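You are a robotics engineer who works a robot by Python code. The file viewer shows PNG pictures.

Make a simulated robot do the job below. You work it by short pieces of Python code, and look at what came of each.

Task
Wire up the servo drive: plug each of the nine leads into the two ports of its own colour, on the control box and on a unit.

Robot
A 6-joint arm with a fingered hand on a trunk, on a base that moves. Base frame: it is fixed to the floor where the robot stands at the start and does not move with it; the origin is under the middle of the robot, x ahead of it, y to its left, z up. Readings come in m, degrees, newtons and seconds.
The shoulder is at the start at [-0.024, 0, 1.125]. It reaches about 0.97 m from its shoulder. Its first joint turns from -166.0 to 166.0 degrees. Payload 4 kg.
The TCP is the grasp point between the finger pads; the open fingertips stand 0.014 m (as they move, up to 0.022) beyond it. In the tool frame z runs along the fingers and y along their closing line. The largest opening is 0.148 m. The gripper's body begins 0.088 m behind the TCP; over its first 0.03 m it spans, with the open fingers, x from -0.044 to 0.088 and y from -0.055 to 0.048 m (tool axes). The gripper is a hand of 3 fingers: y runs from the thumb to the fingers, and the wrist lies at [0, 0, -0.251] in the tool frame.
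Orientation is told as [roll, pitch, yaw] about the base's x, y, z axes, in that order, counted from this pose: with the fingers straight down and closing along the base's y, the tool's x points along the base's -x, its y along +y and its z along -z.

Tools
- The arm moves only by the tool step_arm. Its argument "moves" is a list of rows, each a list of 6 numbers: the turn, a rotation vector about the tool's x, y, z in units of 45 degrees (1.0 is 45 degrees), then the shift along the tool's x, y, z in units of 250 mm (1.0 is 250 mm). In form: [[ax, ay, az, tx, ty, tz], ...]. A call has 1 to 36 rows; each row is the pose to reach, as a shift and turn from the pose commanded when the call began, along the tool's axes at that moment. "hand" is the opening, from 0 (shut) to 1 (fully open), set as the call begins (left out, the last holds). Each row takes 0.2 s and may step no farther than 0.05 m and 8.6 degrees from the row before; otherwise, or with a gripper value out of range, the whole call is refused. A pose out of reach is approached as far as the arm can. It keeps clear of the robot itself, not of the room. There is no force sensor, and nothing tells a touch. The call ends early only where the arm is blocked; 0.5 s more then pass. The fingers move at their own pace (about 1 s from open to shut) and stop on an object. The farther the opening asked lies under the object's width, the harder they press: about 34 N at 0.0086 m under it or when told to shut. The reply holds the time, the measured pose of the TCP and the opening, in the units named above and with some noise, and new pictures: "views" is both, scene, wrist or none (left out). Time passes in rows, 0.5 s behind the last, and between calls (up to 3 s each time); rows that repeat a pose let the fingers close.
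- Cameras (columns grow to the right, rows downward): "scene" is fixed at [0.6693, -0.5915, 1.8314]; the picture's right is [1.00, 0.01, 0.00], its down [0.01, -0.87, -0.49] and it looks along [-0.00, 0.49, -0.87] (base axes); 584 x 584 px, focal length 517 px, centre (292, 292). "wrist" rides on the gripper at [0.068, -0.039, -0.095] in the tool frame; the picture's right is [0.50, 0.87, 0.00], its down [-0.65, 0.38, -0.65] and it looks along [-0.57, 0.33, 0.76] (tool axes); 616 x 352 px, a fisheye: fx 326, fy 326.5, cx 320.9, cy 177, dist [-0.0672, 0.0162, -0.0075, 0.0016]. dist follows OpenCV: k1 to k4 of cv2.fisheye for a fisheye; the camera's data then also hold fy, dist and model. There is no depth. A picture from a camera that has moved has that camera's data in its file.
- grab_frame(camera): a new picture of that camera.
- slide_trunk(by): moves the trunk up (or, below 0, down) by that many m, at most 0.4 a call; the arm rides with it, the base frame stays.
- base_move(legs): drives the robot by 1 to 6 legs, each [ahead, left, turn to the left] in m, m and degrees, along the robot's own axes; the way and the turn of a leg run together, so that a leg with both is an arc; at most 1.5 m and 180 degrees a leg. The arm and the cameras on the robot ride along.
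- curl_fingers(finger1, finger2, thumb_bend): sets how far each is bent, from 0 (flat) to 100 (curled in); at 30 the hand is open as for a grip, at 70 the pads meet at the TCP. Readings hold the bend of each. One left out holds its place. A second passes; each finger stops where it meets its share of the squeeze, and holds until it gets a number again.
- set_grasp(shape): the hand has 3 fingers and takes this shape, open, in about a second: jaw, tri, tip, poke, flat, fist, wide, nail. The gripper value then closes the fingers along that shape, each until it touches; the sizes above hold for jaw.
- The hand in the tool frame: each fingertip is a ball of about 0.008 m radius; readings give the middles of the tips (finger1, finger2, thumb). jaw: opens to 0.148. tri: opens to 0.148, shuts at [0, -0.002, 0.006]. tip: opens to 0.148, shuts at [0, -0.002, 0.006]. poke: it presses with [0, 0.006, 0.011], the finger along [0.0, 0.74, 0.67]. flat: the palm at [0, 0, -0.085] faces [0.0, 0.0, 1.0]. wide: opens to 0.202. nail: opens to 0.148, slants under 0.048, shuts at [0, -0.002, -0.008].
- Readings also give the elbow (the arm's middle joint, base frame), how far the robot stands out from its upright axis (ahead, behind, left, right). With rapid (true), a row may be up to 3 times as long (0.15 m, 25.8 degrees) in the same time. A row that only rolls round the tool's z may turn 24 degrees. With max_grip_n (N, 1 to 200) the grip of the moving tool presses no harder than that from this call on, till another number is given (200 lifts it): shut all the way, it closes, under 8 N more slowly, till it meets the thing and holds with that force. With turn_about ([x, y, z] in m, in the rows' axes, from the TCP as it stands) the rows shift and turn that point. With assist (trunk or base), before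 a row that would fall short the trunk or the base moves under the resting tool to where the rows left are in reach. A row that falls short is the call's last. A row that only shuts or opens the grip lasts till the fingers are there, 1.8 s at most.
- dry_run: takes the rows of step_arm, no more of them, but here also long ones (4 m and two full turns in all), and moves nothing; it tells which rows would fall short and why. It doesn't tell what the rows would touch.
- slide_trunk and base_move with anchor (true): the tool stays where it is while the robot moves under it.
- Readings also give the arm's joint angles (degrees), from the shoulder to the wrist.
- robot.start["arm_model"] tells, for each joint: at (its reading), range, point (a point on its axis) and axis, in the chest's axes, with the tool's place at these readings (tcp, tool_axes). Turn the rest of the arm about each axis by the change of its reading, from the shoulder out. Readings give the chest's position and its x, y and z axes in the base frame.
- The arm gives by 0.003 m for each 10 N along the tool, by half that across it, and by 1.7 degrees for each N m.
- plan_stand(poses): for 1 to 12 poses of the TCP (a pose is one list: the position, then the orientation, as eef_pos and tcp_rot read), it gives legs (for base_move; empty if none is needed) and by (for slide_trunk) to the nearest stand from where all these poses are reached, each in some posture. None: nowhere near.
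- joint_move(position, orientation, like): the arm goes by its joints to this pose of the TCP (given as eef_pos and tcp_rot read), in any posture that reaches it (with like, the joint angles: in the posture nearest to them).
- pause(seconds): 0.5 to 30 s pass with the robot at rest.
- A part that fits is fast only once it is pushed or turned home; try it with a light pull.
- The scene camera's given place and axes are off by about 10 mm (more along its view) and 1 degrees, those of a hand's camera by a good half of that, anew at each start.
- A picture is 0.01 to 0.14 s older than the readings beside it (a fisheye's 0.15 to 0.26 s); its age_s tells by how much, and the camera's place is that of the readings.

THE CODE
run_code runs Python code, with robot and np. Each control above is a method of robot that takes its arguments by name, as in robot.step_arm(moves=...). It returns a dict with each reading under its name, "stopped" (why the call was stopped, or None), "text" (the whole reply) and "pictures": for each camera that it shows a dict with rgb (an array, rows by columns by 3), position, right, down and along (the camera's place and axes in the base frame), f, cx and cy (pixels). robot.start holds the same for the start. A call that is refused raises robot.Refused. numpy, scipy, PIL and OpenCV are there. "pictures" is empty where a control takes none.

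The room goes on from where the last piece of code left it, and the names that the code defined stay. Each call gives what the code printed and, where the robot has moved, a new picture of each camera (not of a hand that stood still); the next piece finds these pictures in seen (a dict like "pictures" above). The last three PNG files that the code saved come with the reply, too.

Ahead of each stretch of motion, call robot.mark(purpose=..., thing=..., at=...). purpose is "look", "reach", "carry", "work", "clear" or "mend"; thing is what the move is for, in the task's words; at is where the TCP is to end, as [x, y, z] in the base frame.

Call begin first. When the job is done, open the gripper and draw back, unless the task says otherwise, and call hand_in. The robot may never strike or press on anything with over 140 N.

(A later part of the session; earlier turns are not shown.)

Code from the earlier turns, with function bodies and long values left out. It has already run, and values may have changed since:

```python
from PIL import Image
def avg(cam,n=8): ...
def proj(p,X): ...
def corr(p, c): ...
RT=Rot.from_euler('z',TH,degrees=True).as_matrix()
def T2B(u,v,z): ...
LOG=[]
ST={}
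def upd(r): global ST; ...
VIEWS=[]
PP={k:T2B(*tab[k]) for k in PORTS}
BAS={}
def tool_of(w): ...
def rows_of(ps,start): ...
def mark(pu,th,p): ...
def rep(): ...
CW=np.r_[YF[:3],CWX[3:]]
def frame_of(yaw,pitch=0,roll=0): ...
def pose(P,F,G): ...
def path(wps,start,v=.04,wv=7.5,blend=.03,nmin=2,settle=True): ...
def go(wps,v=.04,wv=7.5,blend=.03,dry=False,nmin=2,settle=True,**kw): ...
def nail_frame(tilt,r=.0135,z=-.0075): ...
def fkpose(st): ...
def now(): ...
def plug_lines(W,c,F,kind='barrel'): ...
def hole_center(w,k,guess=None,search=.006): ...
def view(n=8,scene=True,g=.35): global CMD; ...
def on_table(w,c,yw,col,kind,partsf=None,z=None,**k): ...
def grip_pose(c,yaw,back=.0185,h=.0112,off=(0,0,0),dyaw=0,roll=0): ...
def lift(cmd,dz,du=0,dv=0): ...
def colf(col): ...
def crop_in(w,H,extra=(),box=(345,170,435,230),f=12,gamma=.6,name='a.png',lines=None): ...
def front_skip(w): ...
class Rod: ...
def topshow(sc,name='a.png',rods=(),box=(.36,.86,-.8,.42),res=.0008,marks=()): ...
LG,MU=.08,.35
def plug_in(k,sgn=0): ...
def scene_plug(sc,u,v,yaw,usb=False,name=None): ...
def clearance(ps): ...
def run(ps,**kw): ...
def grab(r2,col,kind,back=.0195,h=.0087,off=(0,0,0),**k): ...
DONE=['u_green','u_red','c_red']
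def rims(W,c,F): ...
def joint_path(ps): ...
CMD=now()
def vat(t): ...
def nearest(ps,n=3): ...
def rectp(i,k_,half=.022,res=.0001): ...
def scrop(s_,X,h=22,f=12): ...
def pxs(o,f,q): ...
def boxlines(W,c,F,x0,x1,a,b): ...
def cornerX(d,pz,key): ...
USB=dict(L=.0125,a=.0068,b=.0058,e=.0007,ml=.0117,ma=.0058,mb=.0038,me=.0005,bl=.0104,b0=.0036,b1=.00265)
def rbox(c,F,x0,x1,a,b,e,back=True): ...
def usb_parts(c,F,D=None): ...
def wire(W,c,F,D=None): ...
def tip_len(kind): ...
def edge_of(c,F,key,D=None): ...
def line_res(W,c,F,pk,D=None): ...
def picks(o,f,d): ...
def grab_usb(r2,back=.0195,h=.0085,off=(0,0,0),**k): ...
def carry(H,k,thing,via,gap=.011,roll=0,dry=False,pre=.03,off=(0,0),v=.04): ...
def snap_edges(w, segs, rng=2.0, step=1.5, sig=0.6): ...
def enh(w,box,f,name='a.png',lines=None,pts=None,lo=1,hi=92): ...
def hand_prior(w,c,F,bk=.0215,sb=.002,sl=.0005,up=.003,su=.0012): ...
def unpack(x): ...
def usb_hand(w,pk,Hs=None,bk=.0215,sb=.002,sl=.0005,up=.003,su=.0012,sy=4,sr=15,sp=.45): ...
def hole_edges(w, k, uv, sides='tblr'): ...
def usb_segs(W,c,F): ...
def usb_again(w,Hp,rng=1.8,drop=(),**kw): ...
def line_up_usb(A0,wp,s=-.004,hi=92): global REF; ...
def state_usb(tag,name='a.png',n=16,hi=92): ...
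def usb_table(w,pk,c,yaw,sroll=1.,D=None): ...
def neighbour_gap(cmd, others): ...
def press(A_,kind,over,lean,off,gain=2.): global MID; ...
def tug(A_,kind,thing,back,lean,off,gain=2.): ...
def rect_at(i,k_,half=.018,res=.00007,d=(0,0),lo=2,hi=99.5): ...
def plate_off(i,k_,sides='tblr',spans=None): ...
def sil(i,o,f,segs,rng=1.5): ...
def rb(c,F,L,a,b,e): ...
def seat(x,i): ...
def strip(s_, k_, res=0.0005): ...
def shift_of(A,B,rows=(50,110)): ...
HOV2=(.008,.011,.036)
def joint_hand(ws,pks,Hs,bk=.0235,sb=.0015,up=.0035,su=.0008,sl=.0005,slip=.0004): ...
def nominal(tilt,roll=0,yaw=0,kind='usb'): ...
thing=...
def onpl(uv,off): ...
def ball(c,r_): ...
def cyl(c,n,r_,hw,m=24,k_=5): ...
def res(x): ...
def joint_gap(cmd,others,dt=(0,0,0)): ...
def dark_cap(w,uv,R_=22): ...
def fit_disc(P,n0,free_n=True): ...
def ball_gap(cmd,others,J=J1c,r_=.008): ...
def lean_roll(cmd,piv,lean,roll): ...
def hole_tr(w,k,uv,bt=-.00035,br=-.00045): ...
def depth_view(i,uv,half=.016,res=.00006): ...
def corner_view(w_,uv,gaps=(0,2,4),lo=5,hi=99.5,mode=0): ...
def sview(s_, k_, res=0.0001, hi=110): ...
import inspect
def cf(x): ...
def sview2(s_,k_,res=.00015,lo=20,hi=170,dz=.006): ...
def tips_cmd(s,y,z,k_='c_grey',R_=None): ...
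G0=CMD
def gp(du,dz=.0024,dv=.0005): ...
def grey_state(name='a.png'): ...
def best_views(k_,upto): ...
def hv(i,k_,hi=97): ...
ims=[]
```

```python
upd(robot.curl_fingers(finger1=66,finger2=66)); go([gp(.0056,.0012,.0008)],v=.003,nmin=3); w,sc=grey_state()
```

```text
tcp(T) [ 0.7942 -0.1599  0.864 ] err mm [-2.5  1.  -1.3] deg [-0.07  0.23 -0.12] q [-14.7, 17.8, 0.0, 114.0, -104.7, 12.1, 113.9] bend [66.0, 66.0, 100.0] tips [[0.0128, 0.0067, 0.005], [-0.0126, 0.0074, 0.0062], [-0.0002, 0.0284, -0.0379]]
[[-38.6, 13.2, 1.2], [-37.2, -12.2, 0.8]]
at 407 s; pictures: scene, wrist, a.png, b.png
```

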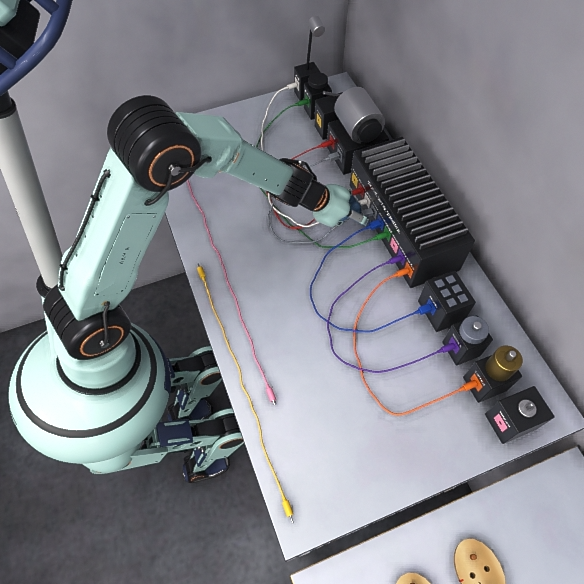

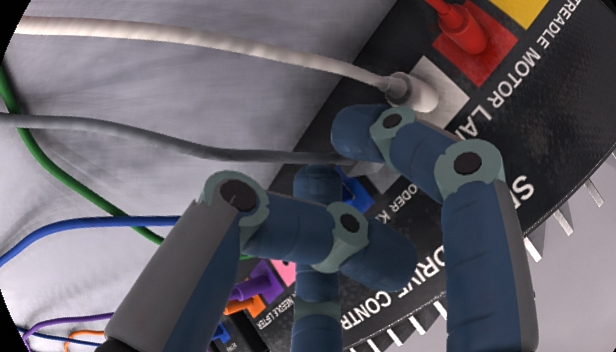

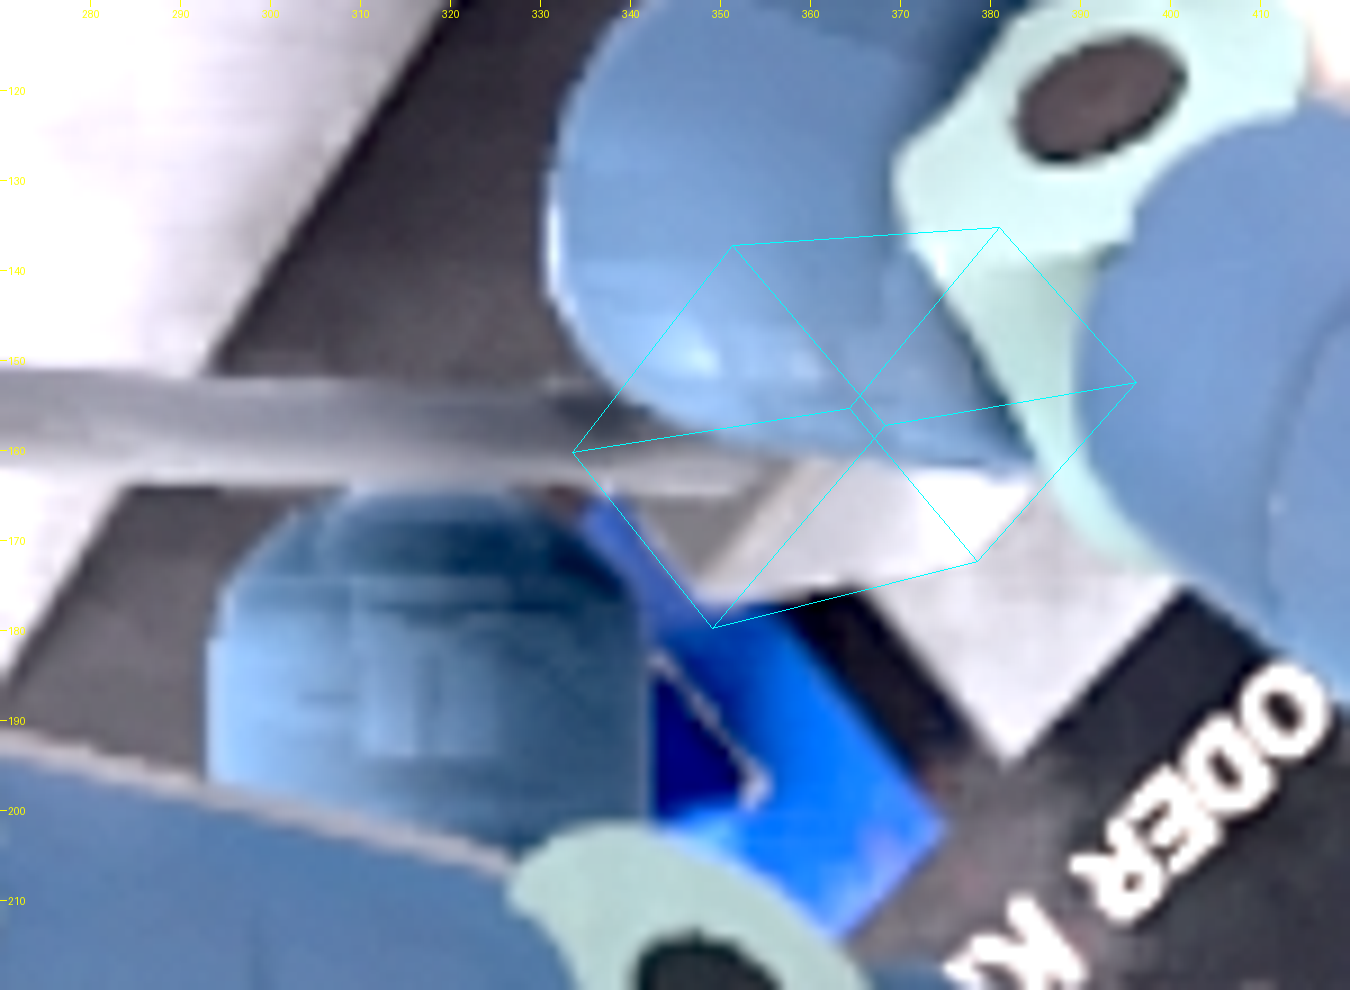

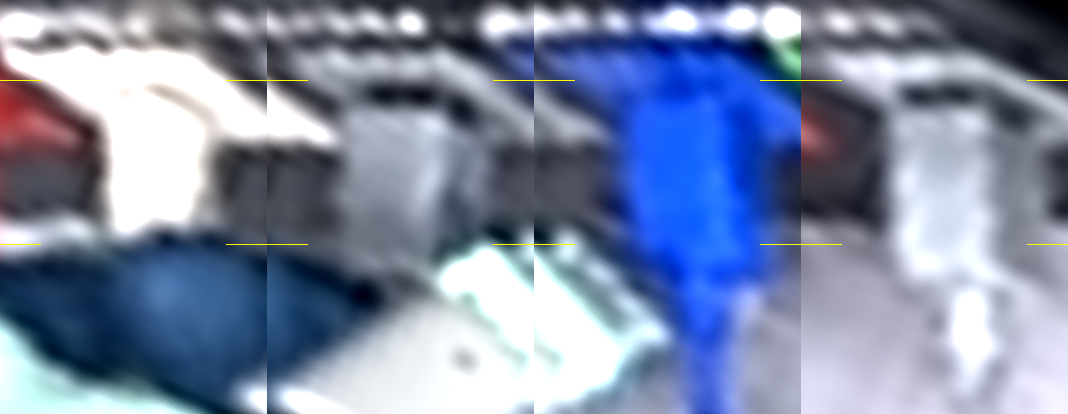

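```python
w=avg('wrist',30); w['st']=dict(ST); p,R=tool_of(w); print('cam-based err',((p-CMD[0])@RT*1000).round(1),'reading',((np.array(ST['eef_pos'])-CMD[0])@RT*1000).round(1),'fk',((fkpose(ST)[0]-CMD[0])@RT*1000).round(1))
for s_ in LOG[-9:]: print(s_.get('stopped'),(np.array(s_['eef_pos'])@RT*1000).round(1),(fkpose(s_)[0]@RT*1000).round(1),s_['joint angles'],s_['chest position'])
print((G0[0]@RT*1000).round(1),(CMD[0]@RT*1000).round(1))
nearest([now()],4)
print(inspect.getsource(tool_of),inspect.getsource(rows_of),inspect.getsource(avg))
```

```text
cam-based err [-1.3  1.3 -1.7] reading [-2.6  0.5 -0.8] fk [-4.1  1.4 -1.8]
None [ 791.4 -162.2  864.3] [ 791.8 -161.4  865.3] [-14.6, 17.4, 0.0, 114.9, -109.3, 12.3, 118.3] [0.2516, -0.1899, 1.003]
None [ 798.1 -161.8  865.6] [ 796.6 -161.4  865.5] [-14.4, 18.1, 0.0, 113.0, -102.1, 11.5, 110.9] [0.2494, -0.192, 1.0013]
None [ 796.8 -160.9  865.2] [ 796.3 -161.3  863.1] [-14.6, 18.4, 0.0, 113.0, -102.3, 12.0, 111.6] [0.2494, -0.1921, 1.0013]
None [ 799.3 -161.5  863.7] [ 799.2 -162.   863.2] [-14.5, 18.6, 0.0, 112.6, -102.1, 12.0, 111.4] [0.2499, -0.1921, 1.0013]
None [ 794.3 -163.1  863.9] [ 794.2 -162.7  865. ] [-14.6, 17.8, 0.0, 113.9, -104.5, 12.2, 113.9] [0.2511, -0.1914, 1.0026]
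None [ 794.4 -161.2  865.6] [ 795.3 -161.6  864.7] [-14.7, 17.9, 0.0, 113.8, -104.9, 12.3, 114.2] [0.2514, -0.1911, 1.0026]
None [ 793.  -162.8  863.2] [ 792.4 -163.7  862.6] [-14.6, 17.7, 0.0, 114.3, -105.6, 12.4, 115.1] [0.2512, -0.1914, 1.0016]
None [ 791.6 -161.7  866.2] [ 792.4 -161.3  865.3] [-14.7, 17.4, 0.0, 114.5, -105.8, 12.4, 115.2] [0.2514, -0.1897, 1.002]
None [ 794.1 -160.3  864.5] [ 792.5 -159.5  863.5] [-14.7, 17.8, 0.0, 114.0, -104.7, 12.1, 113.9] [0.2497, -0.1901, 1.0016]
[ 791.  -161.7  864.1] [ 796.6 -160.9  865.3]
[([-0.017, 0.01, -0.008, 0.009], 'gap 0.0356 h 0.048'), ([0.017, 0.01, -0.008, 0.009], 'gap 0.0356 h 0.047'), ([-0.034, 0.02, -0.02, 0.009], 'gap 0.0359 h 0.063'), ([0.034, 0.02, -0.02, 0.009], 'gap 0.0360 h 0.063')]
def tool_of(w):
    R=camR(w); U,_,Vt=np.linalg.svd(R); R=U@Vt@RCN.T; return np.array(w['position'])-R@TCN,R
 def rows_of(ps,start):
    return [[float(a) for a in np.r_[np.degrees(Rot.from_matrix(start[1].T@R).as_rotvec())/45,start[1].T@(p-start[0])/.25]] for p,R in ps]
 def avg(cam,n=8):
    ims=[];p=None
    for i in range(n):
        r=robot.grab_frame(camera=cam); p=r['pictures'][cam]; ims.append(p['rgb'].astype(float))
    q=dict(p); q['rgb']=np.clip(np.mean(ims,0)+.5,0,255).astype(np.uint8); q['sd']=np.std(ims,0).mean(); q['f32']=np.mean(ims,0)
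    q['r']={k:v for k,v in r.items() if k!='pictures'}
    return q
at 407 s; pictures: none, as the robot has not moved
```

```python
print(w['r'])
for i in range(4):
    r=robot.grab_frame(camera='wrist'); p,R=tool_of(r['pictures']['wrist']); print(((p-CMD[0])@RT*1000).round(1))
Image.fromarray(np.clip(w['f32']*1.5,0,255).astype(np.uint8)).resize((1232,704),Image.BICUBIC).save('a.png')
W=corr(w,CW); print(hole_center(w,'c_yel',search=.005) if 0<proj(W,PP['c_yel'])[0][1]<352 else proj(W,PP['c_yel']))
```

```text
{'stopped': None, 'text': 'taken', 'taken': ''}
[-1.3  1.3 -1.7]
[-1.3  1.3 -1.7]
[-1.3  1.3 -1.7]
[-1.3  1.3 -1.7]
[[515.64818554 -13.08544513]]
at 407 s; pictures: a.png
```

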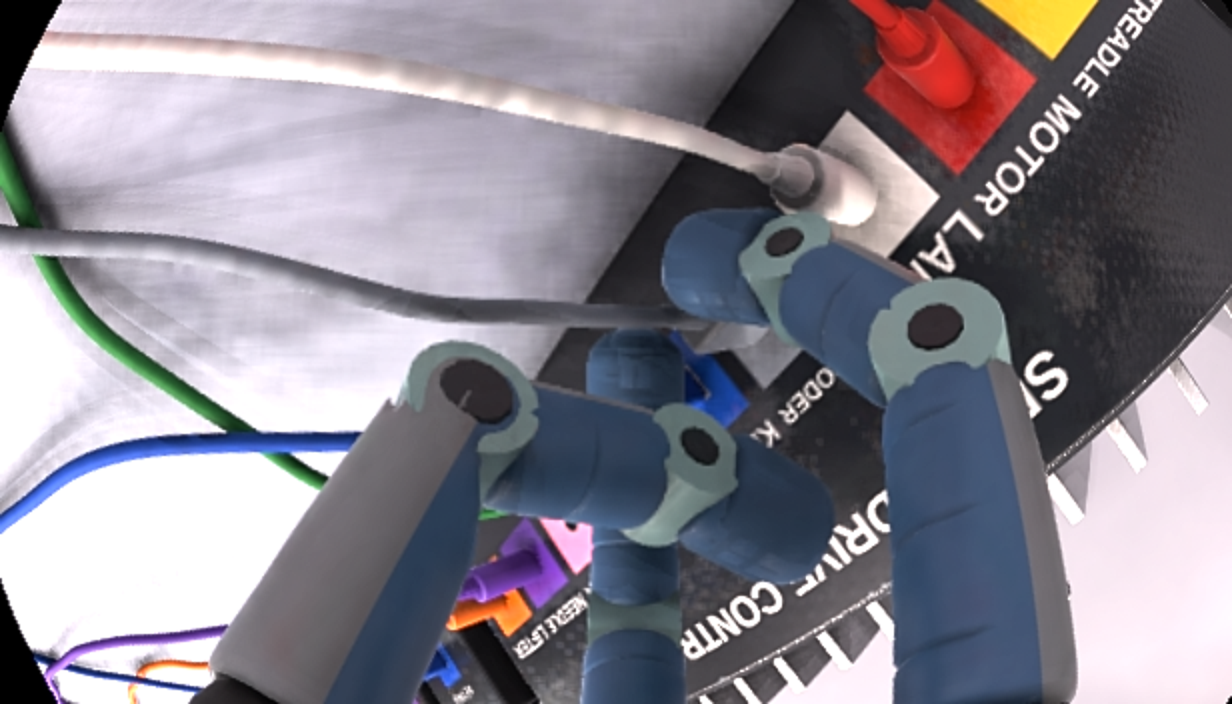

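```python
mark('work',thing,gp(.015,.001)[0]); go([gp(.0092,.0016,.0005)],v=.003,nmin=3); upd(robot.curl_fingers(finger1=71,finger2=71)); rep()
go([gp(.0148,.0006,.0005)],v=.003,nmin=4); w,sc=grey_state()
```

```text
tcp(T) [ 0.798  -0.1618  0.8657] err mm [-2.3 -0.6  0. ] deg [-0.18  0.11 -0.3 ] q [-14.6, 18.1, 0.0, 113.1, -102.7, 12.2, 112.0] bend [70.0, 68.0, 100.0] tips [[0.0096, 0.0032, 0.0049], [-0.0108, 0.0039, 0.0078], [-0.0006, 0.0278, -0.0412]]
tcp(T) [ 0.8018 -0.1605  0.8665] err mm [-4.   0.7  1.9] deg [-0.08  0.12 -0.27] q [-14.4, 18.5, 0.0, 112.3, -100.9, 11.8, 110.0] bend [71.0, 68.0, 100.0] tips [[0.0073, -0.0008, 0.0075], [-0.0111, -0.0002, 0.0073], [0.0003, 0.0278, -0.0394]]
[[-35.0, 7.0, -3.0], [-34.7, -11.4, -2.4]]
at 412 s; pictures: scene, wrist, a.png, b.png
```

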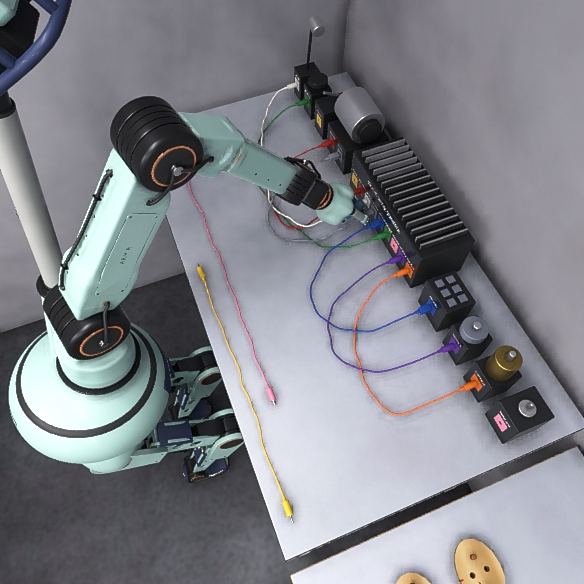

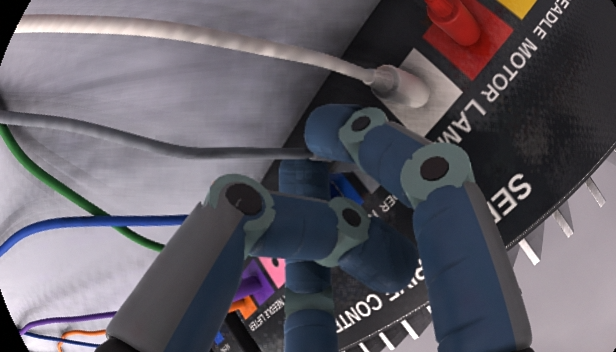

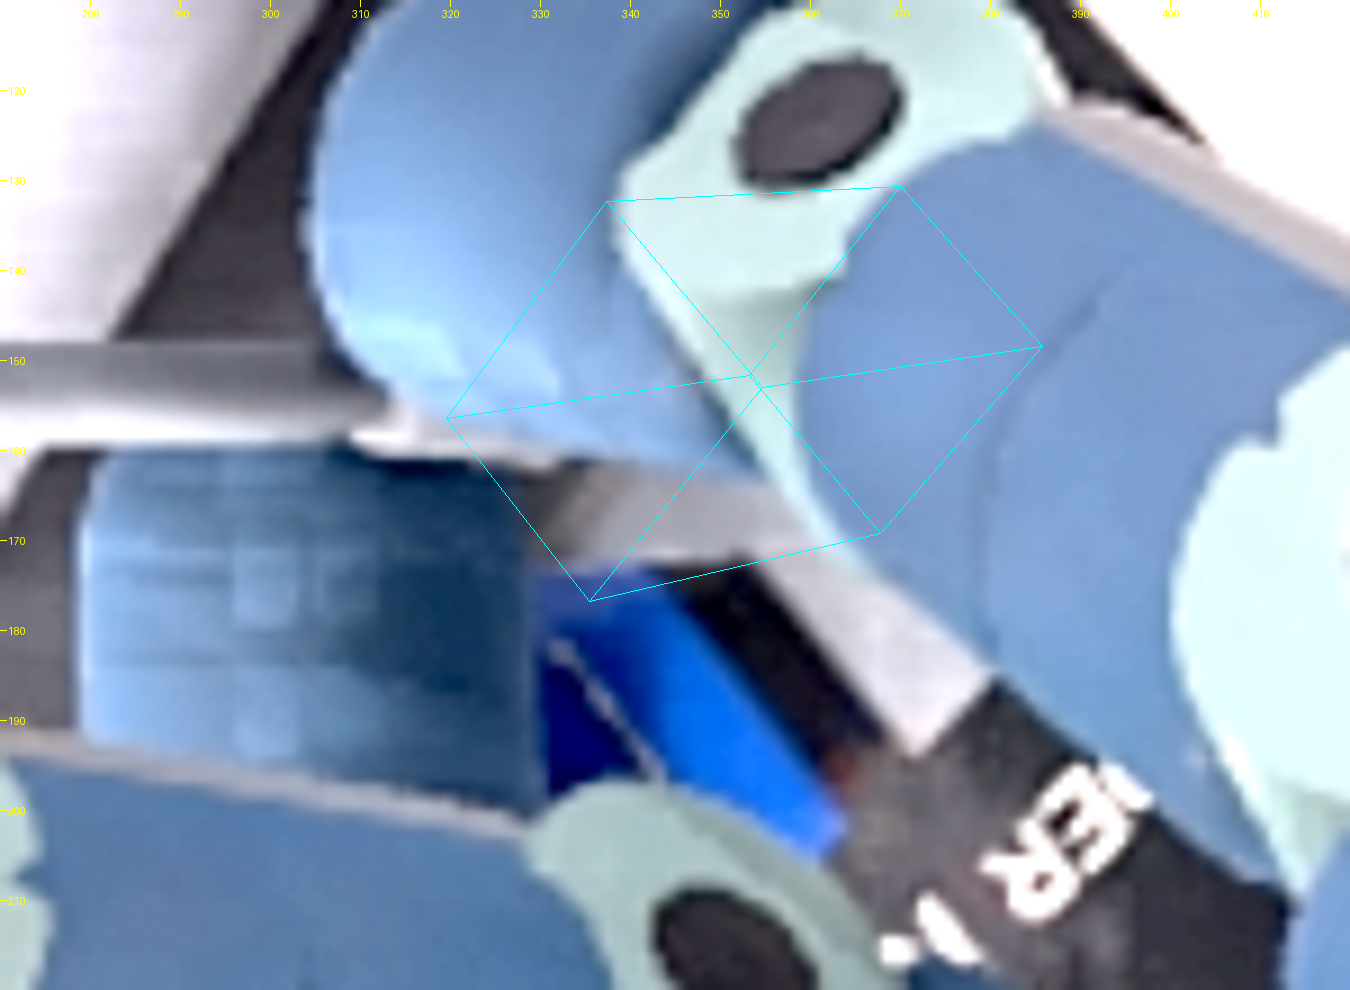

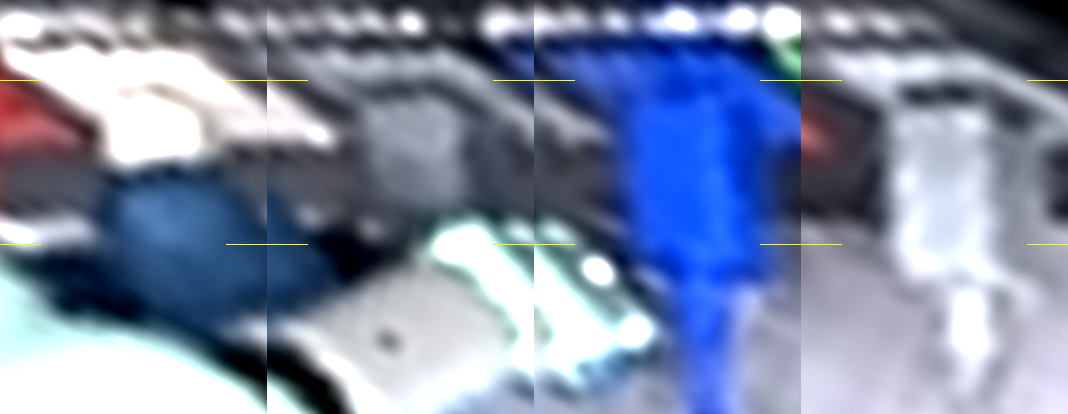

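```python
go([gp(.018,.0022,.0008)],v=.003,nmin=3); w_p,sc_p=grey_state('c.png')
go([gp(.0082,.0016,.0006)],v=.005,nmin=4); w,sc=grey_state()
Image.fromarray(np.hstack([sview2(sc_p,'c_grey',hi=120),sview2(sc,'c_grey',hi=120),sview2(sc,'c_bl',hi=120),sview2(sc,'u_grey',hi=120)])).save('b.png')
```

```text
tcp(T) [ 0.8035 -0.1608  0.866 ] err mm [-5.5  0.1 -0.3] deg [-0.07  0.31 -0.21] q [-14.4, 18.6, 0.0, 111.8, -98.3, 11.7, 107.3] bend [71.0, 68.0, 100.0] tips [[0.0066, -0.0036, 0.0054], [-0.0114, -0.001, 0.0072], [0.0007, 0.0277, -0.0401]]
[[-36.7, 6.0, -3.8], [-33.6, -12.0, -3.4]]
tcp(T) [ 0.7983 -0.1611  0.8666] err mm [-0.9 -0.   0.9] deg [-0.12  0.2  -0.15] q [-14.5, 18.0, 0.0, 113.2, -102.8, 11.9, 111.9] bend [70.0, 68.0, 100.0] tips [[0.0061, 0.0018, 0.0082], [-0.0106, 0.0031, 0.0089], [0.0, 0.0278, -0.0378]]
[[-36.1, 5.2, -1.8], [-34.6, -11.5, -1.4]]
at 415 s; pictures: scene, wrist, c.png, a.png, b.png
```

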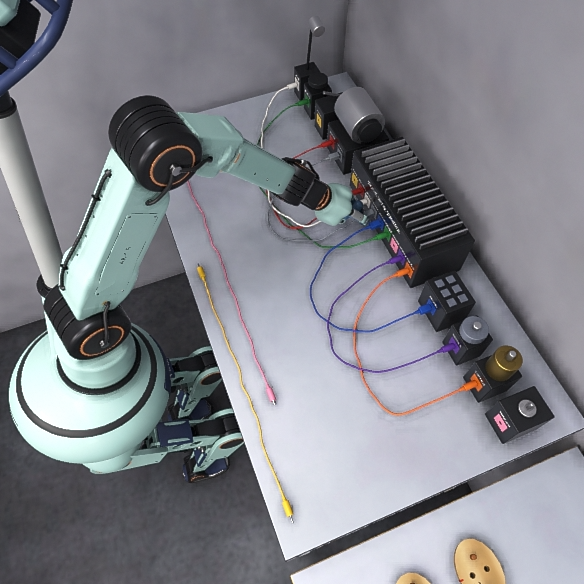

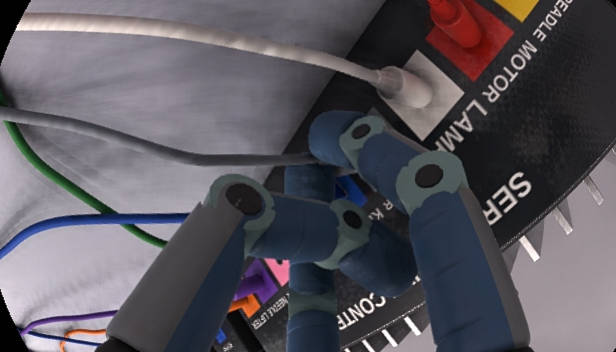

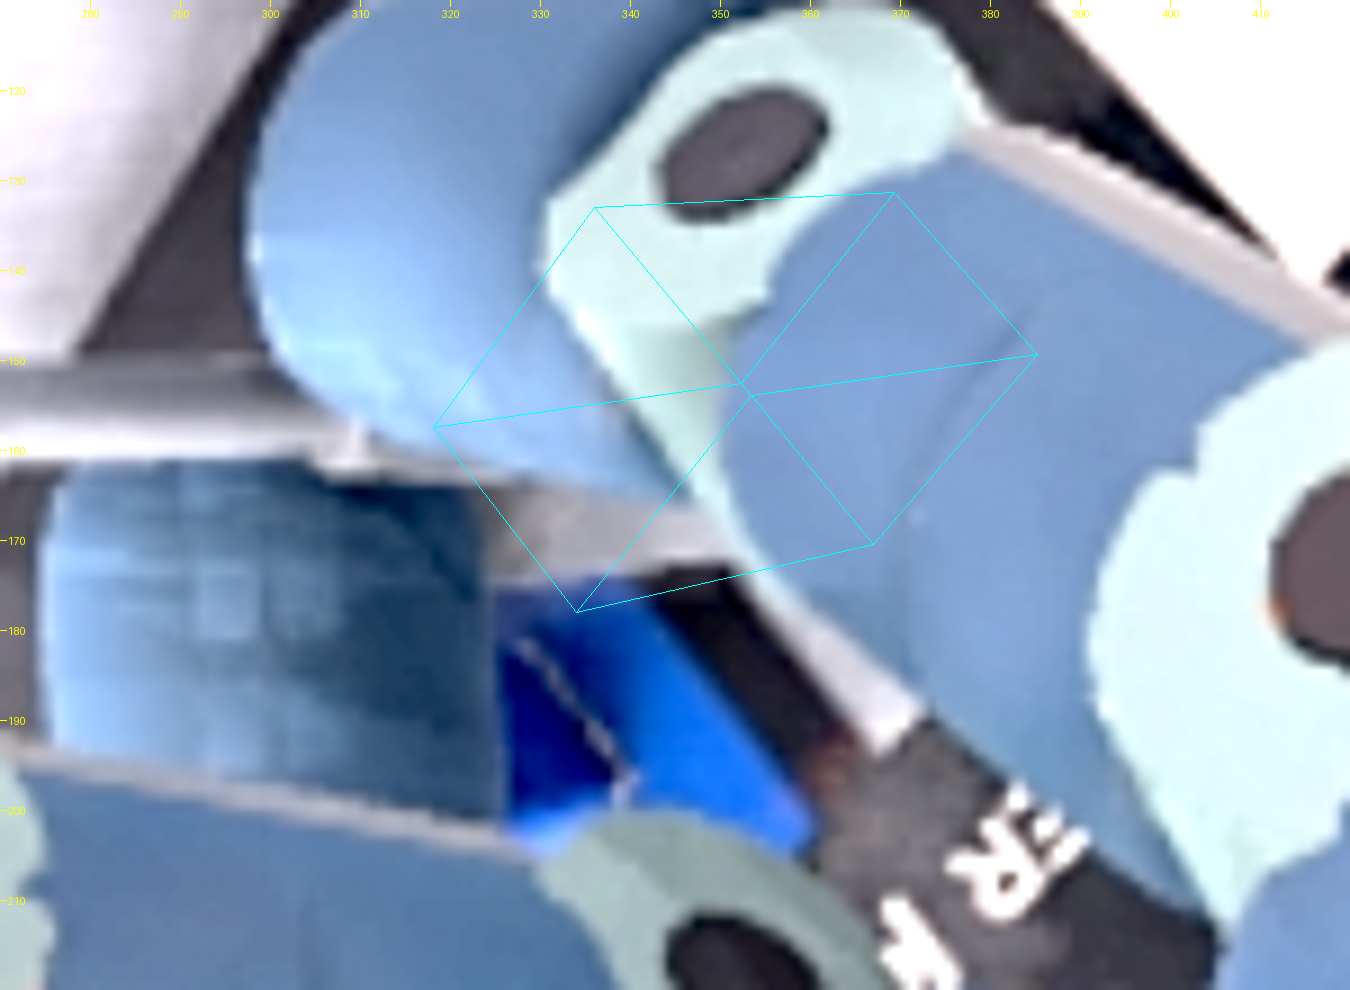

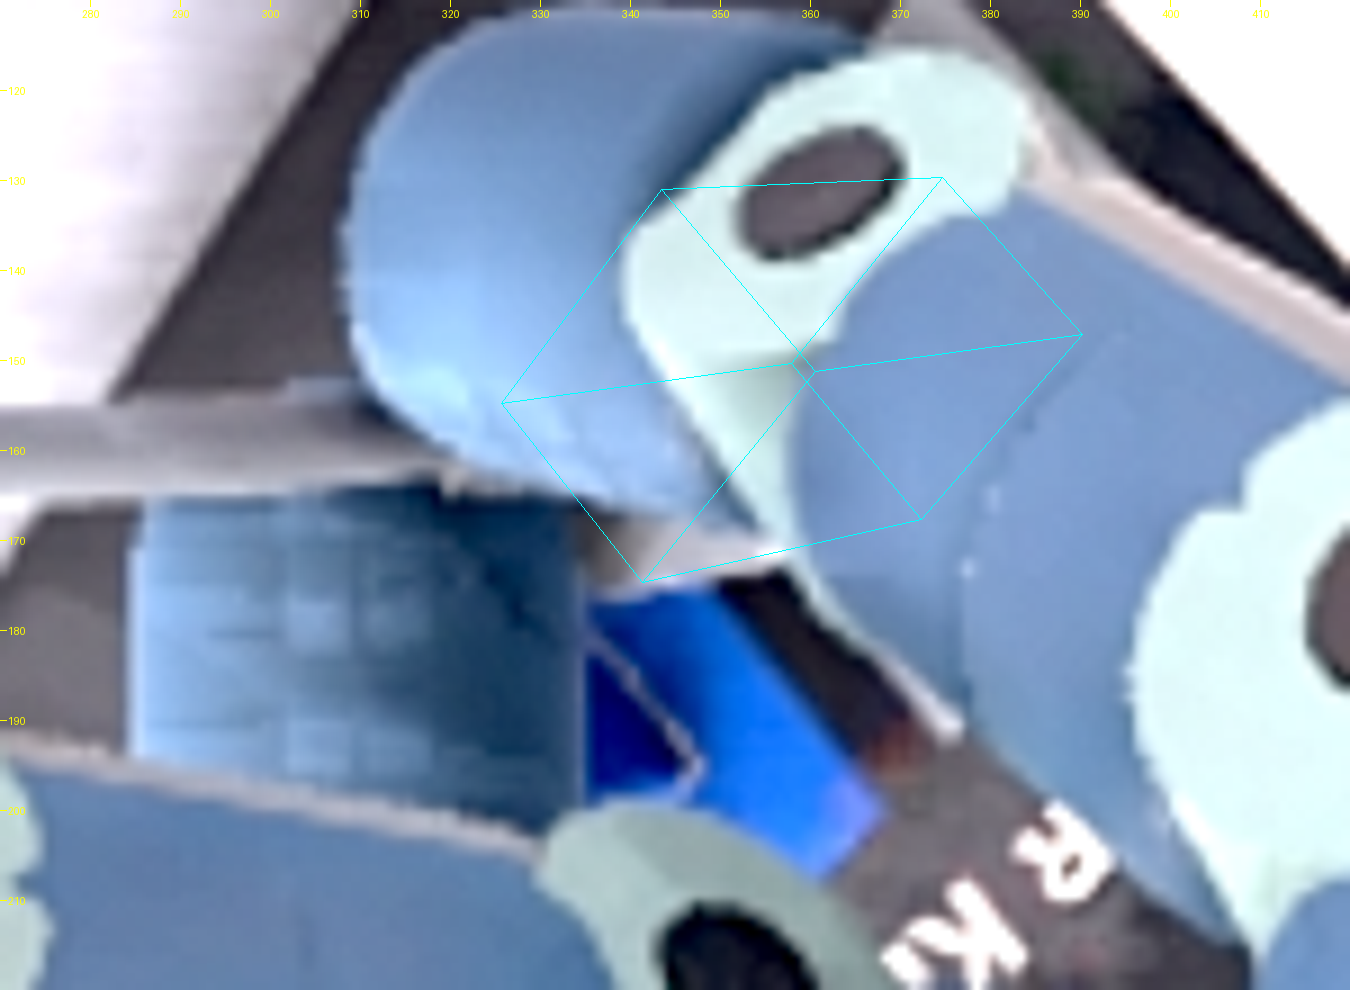

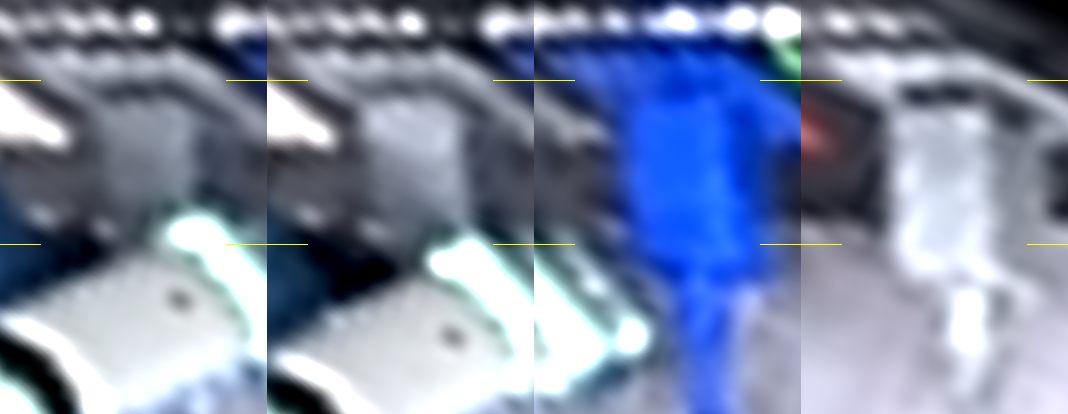

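```python
w1=lift(CMD,.040,-.008); mark('clear',thing,w1[0]); upd(robot.curl_fingers(finger1=64,finger2=64))
go([lift(CMD,.012,-.001),w1],v=.014,wv=2,blend=.008,nmin=4); vi,w,sc=view(30,True); rep(); sc=avg('scene',16); W=corr(w,CW)
L_=[]
for q in ['c_grey','c_bl']: L_+=boxlines(W,PP[q]-RT[:,0]*USB['L'],frame_of(0),-USB['L'],USB['L'],USB['a'],USB['b'])
b=(255,65,375,180); Image.fromarray(np.hstack([np.array(enh(w,b,6,None)),np.array(enh(w,b,6,None,lines=L_))])).save('a.png')
Image.fromarray(np.hstack([sview2(sc,q,hi=140) for q in ['c_wh','c_grey','c_bl','u_grey']])).save('b.png')
```

```text
tcp(T) [ 0.7907 -0.1617  0.9062] err mm [-0.4 -0.4  0.4] deg [-0.1   0.07 -0.14] q [-15.0, 13.0, 0.0, 113.3, -79.6, 12.3, 88.6] bend [64.0, 64.0, 100.0] tips [[0.0166, 0.0091, 0.0061], [-0.0169, 0.0082, 0.006], [-0.0002, 0.0277, -0.0387]]
at 418 s; pictures: scene, wrist, a.png, b.png
```

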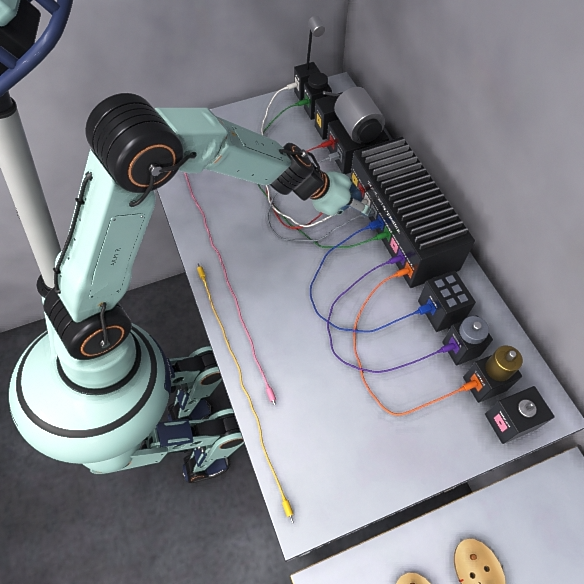

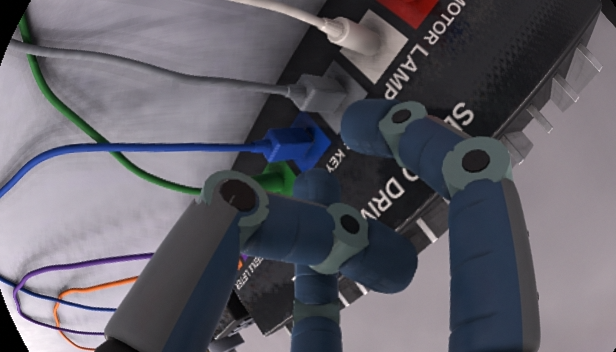

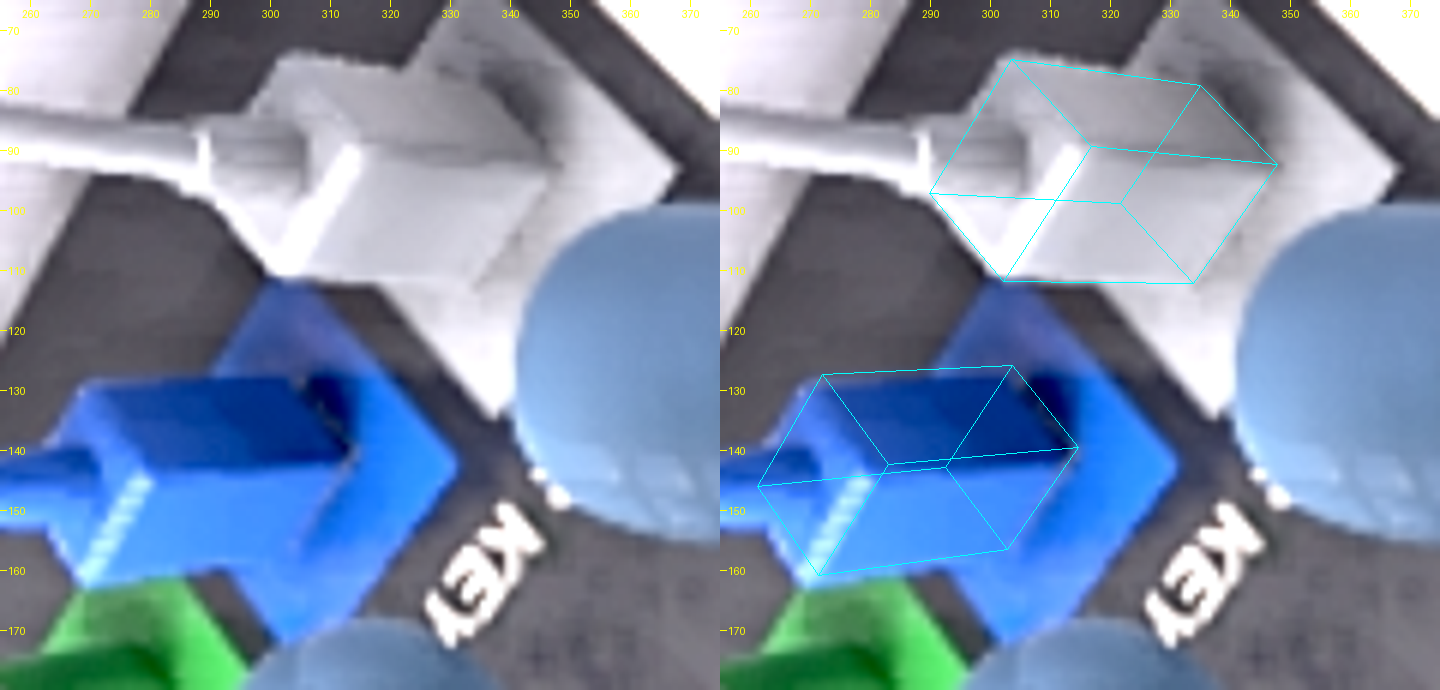

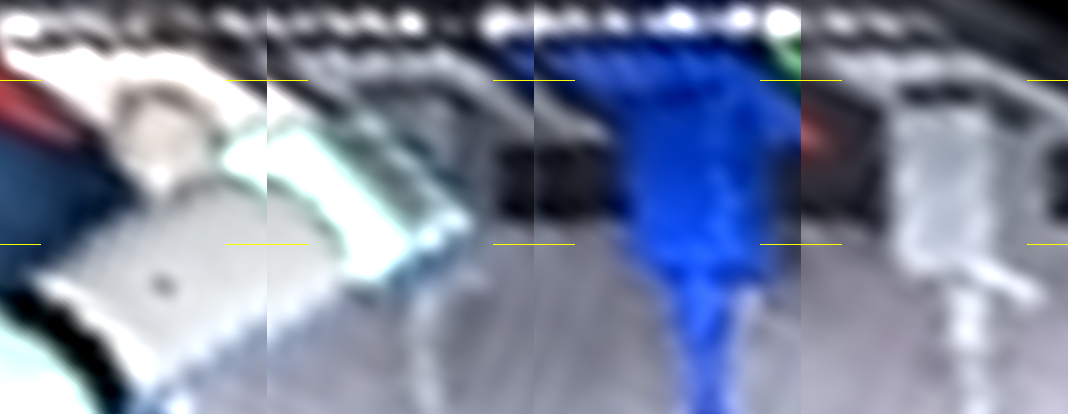

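```python
DONE.append('c_grey'); w_cgrey_ok=w
TILT=24; GB=nail_frame(TILT,r=.0115)
topshow(sc,'a.png')
pr=scene_plug(sc,.463,-.475,-90)
via=[pose(T2B(.74,-.20,.95),frame_of(-8),nail_frame(30,r=.0115)),pose(T2B(.58,-.36,.95),frame_of(-55),GB)]
hv=grip_pose(pr['c'],pr['yaw'],off=HOV2,back=.0195,h=.0089); ps=path(via+[lift(hv,.028),hv],CMD,.045,8,.03); clearance(ps); q=joint_path(ps); print(q[::2].round(0))
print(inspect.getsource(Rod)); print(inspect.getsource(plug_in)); print(LG,MU)
```

```text
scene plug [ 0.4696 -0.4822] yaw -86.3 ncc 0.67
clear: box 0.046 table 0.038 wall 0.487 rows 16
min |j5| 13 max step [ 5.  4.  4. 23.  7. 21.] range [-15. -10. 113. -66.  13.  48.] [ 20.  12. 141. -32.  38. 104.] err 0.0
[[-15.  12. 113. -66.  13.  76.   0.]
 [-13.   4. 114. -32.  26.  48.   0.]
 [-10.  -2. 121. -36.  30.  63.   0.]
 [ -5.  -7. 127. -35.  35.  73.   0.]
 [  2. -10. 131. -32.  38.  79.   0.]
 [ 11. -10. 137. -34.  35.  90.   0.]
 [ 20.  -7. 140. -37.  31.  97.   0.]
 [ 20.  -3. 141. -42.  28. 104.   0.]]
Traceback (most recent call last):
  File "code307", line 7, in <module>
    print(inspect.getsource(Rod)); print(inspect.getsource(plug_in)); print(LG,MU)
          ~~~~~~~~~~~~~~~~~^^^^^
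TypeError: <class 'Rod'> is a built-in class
at 418 s; pictures: a.png
```

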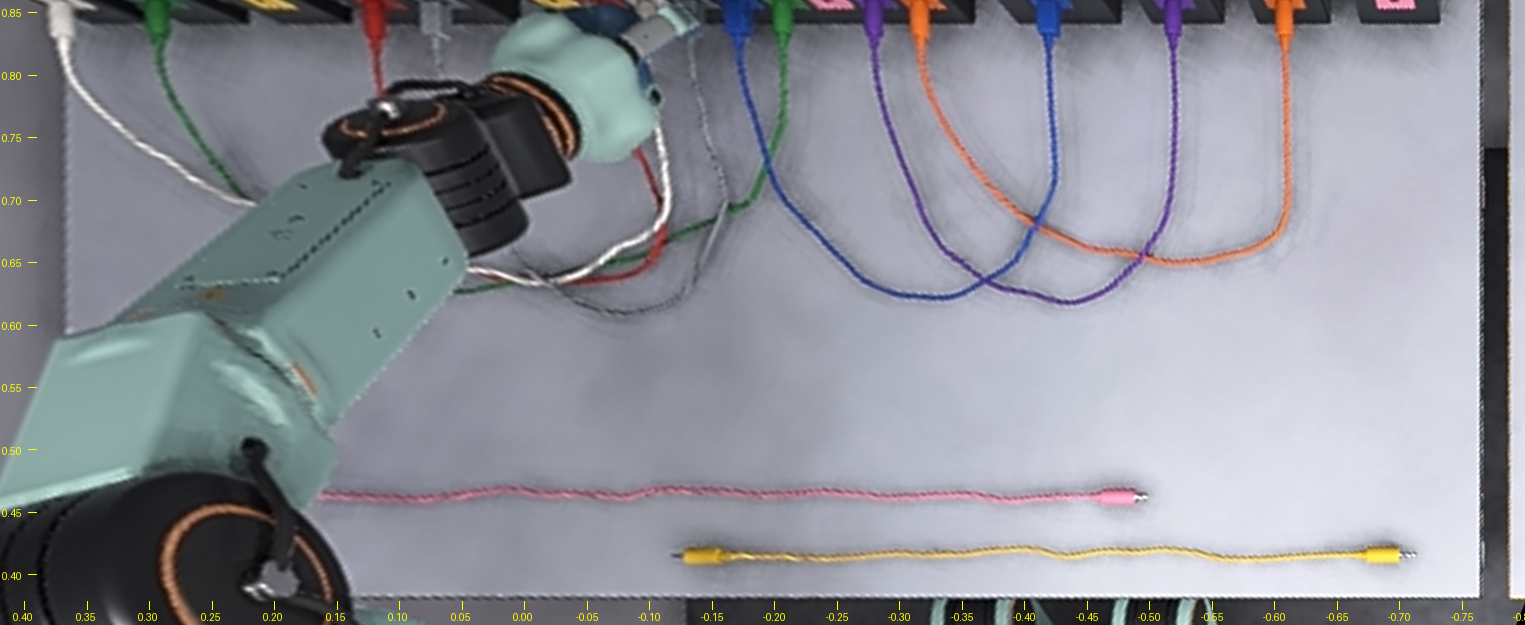

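```python
pr=dict(c=T2B(.4622,-.4745,BAS['ZA']),yaw=-90.); thing='pink lead, unit plug'; col='pink'; kind='barrel'
via=[pose(T2B(.765,-.18,.935),frame_of(-3),nail_frame(35,r=.0115)),pose(T2B(.70,-.24,.95),frame_of(-18),nail_frame(27,r=.0115)),pose(T2B(.57,-.37,.945),frame_of(-58),GB)]
hv=grip_pose(pr['c'],pr['yaw'],off=HOV2,back=.0195,h=.0089); ps=path(via+[lift(hv,.028),hv],CMD,.045,7.5,.03); clearance(ps); q=joint_path(ps)
mark('reach',thing,grip_pose(pr['c'],pr['yaw'],back=.019,h=.0085)[0]); run(ps,hand=.15,max_grip_n=28); upd(robot.curl_fingers(thumb_bend=100)); rep()
vi,w,sc=view(14); r2=on_table(w,pr['c'],pr['yaw'],colf(col),kind,skip=front_skip(w))
crop_in(w,r2,box=(240,80,380,180),f=8,lines=plug_lines(r2['W'],r2['c'],r2['F'],kind)+rims(r2['W'],r2['c'],r2['F']))
scA=avg('scene',30)
Image.fromarray(np.hstack([sview2(scA,q) for q in ['u_grey','c_grey','c_bl','u_bl','c_wh','c_red']])).save('b.png')
```

```text
clear: box 0.046 table 0.038 wall 0.487 rows 18
min |j5| 13 max step [ 4.  3.  3. 22.  5. 20.] range [-15. -10. 113. -66.  13.  52.] [ 19.  12. 142. -32.  38. 109.] err 0.0
tcp(T) [ 0.4728 -0.4606  0.8553] err mm [-0.4  0.2 -0.5] deg [ 0.16  0.15 -0.14] q [19.0, -3.3, 0.0, 141.8, -41.4, 29.4, 108.0] bend [70.0, 69.0, 96.0] tips [[0.0161, 0.0098, -0.0079], [-0.0168, 0.0105, -0.0075], [-0.0001, 0.0249, -0.0348]]
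pink on table [ 0.4631 -0.477   0.8262] -89.9 rms 0.42 n 108
at 422 s; pictures: scene, wrist, a.png, b.png
```

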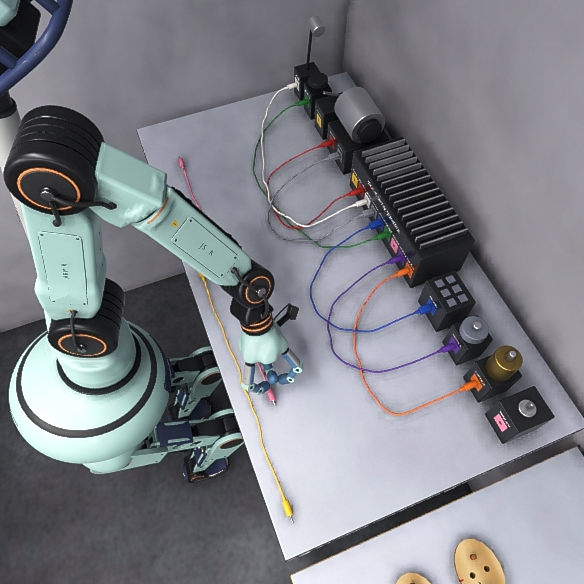

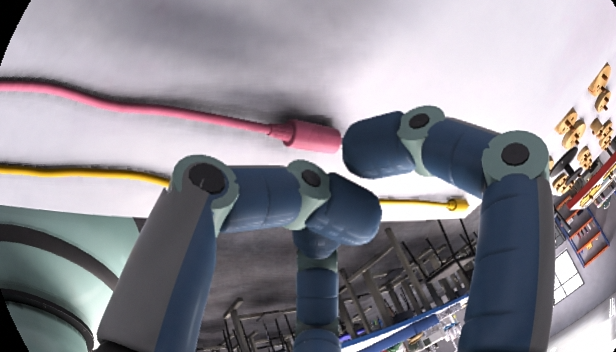

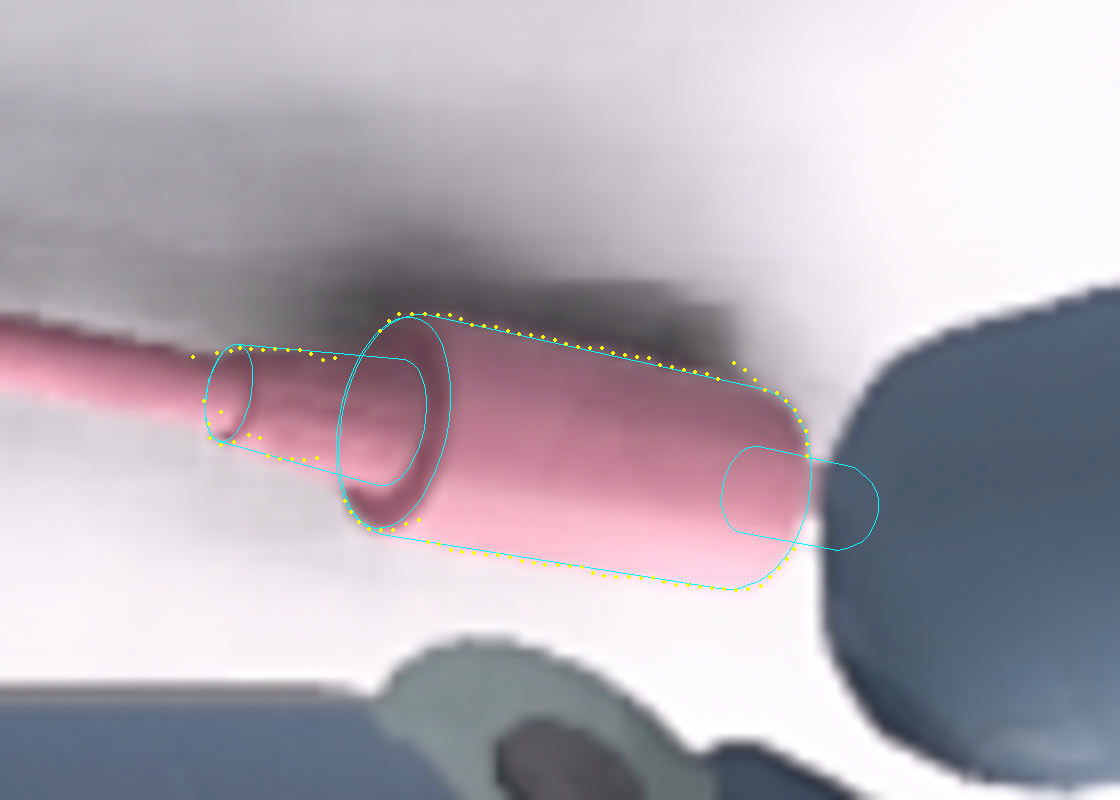

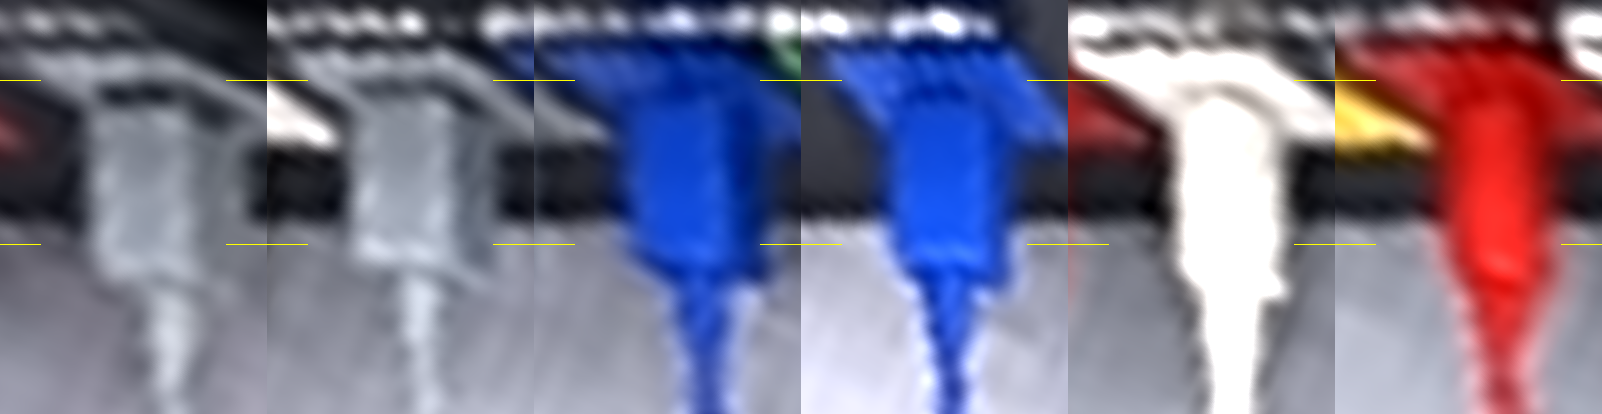

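```python
Hg,wg=grab(r2,col,kind,back=.019,h=.0085)
```

```text
[[0.4782, -0.4617, 0.0104], [0.4453, -0.4624, 0.0104]]
before [[-15.3, 15.1, 4.1], [-14.6, -17.8, 4.2]]
tcp(T) [ 0.4633 -0.4564  0.8187] err mm [ 0.2 -0.6 -0.7] deg [ 0.21  0.11 -0.18] q [18.1, 1.8, 0.0, 145.0, -53.3, 24.2, 122.2] bend [77.0, 75.0, 100.0] tips [[0.0079, -0.0009, -0.0157], [-0.0076, 0.0019, -0.011], [-0.0011, 0.0289, -0.039]]
Traceback (most recent call last):
  File "code121", line 6, in grab
    H=free_fit(w,col,kind,dict(Ft=F0,ct=mid+F0@[bk,0,-.0024]),bk=bk,sb=.002,sy=1.5,rngs=(6,4,2.5,2,2))
  File "code115", line 6, in free_fit
    r_=fit_edges(w,p+R@Hs['ct'],R@Hs['Ft'],colf(col),kind,prior,partsf=partsof(kind),roll=kind=='usb',rngs=rngs,skip=skip or hand_skip(w))
  File "code46", line 12, in fit_edges
    o=least_squares(f,x,x_scale=.001); x=o.x
  File "code46", line 11, in f
    return np.r_[rob(np.concatenate([sdist(h,E[E[:,0]==j,1:]) for j,h in enumerate(H)])/.5,1.2 if rng<7 else 5)*.6,prior(*cf(x)),[] if roll else [x[5]/1e-5]]
                                               ~^^^^^
IndexError: too many indices for array: array is 1-dimensional, but 2 were indexed
at 425 s; pictures: scene, wrist
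```

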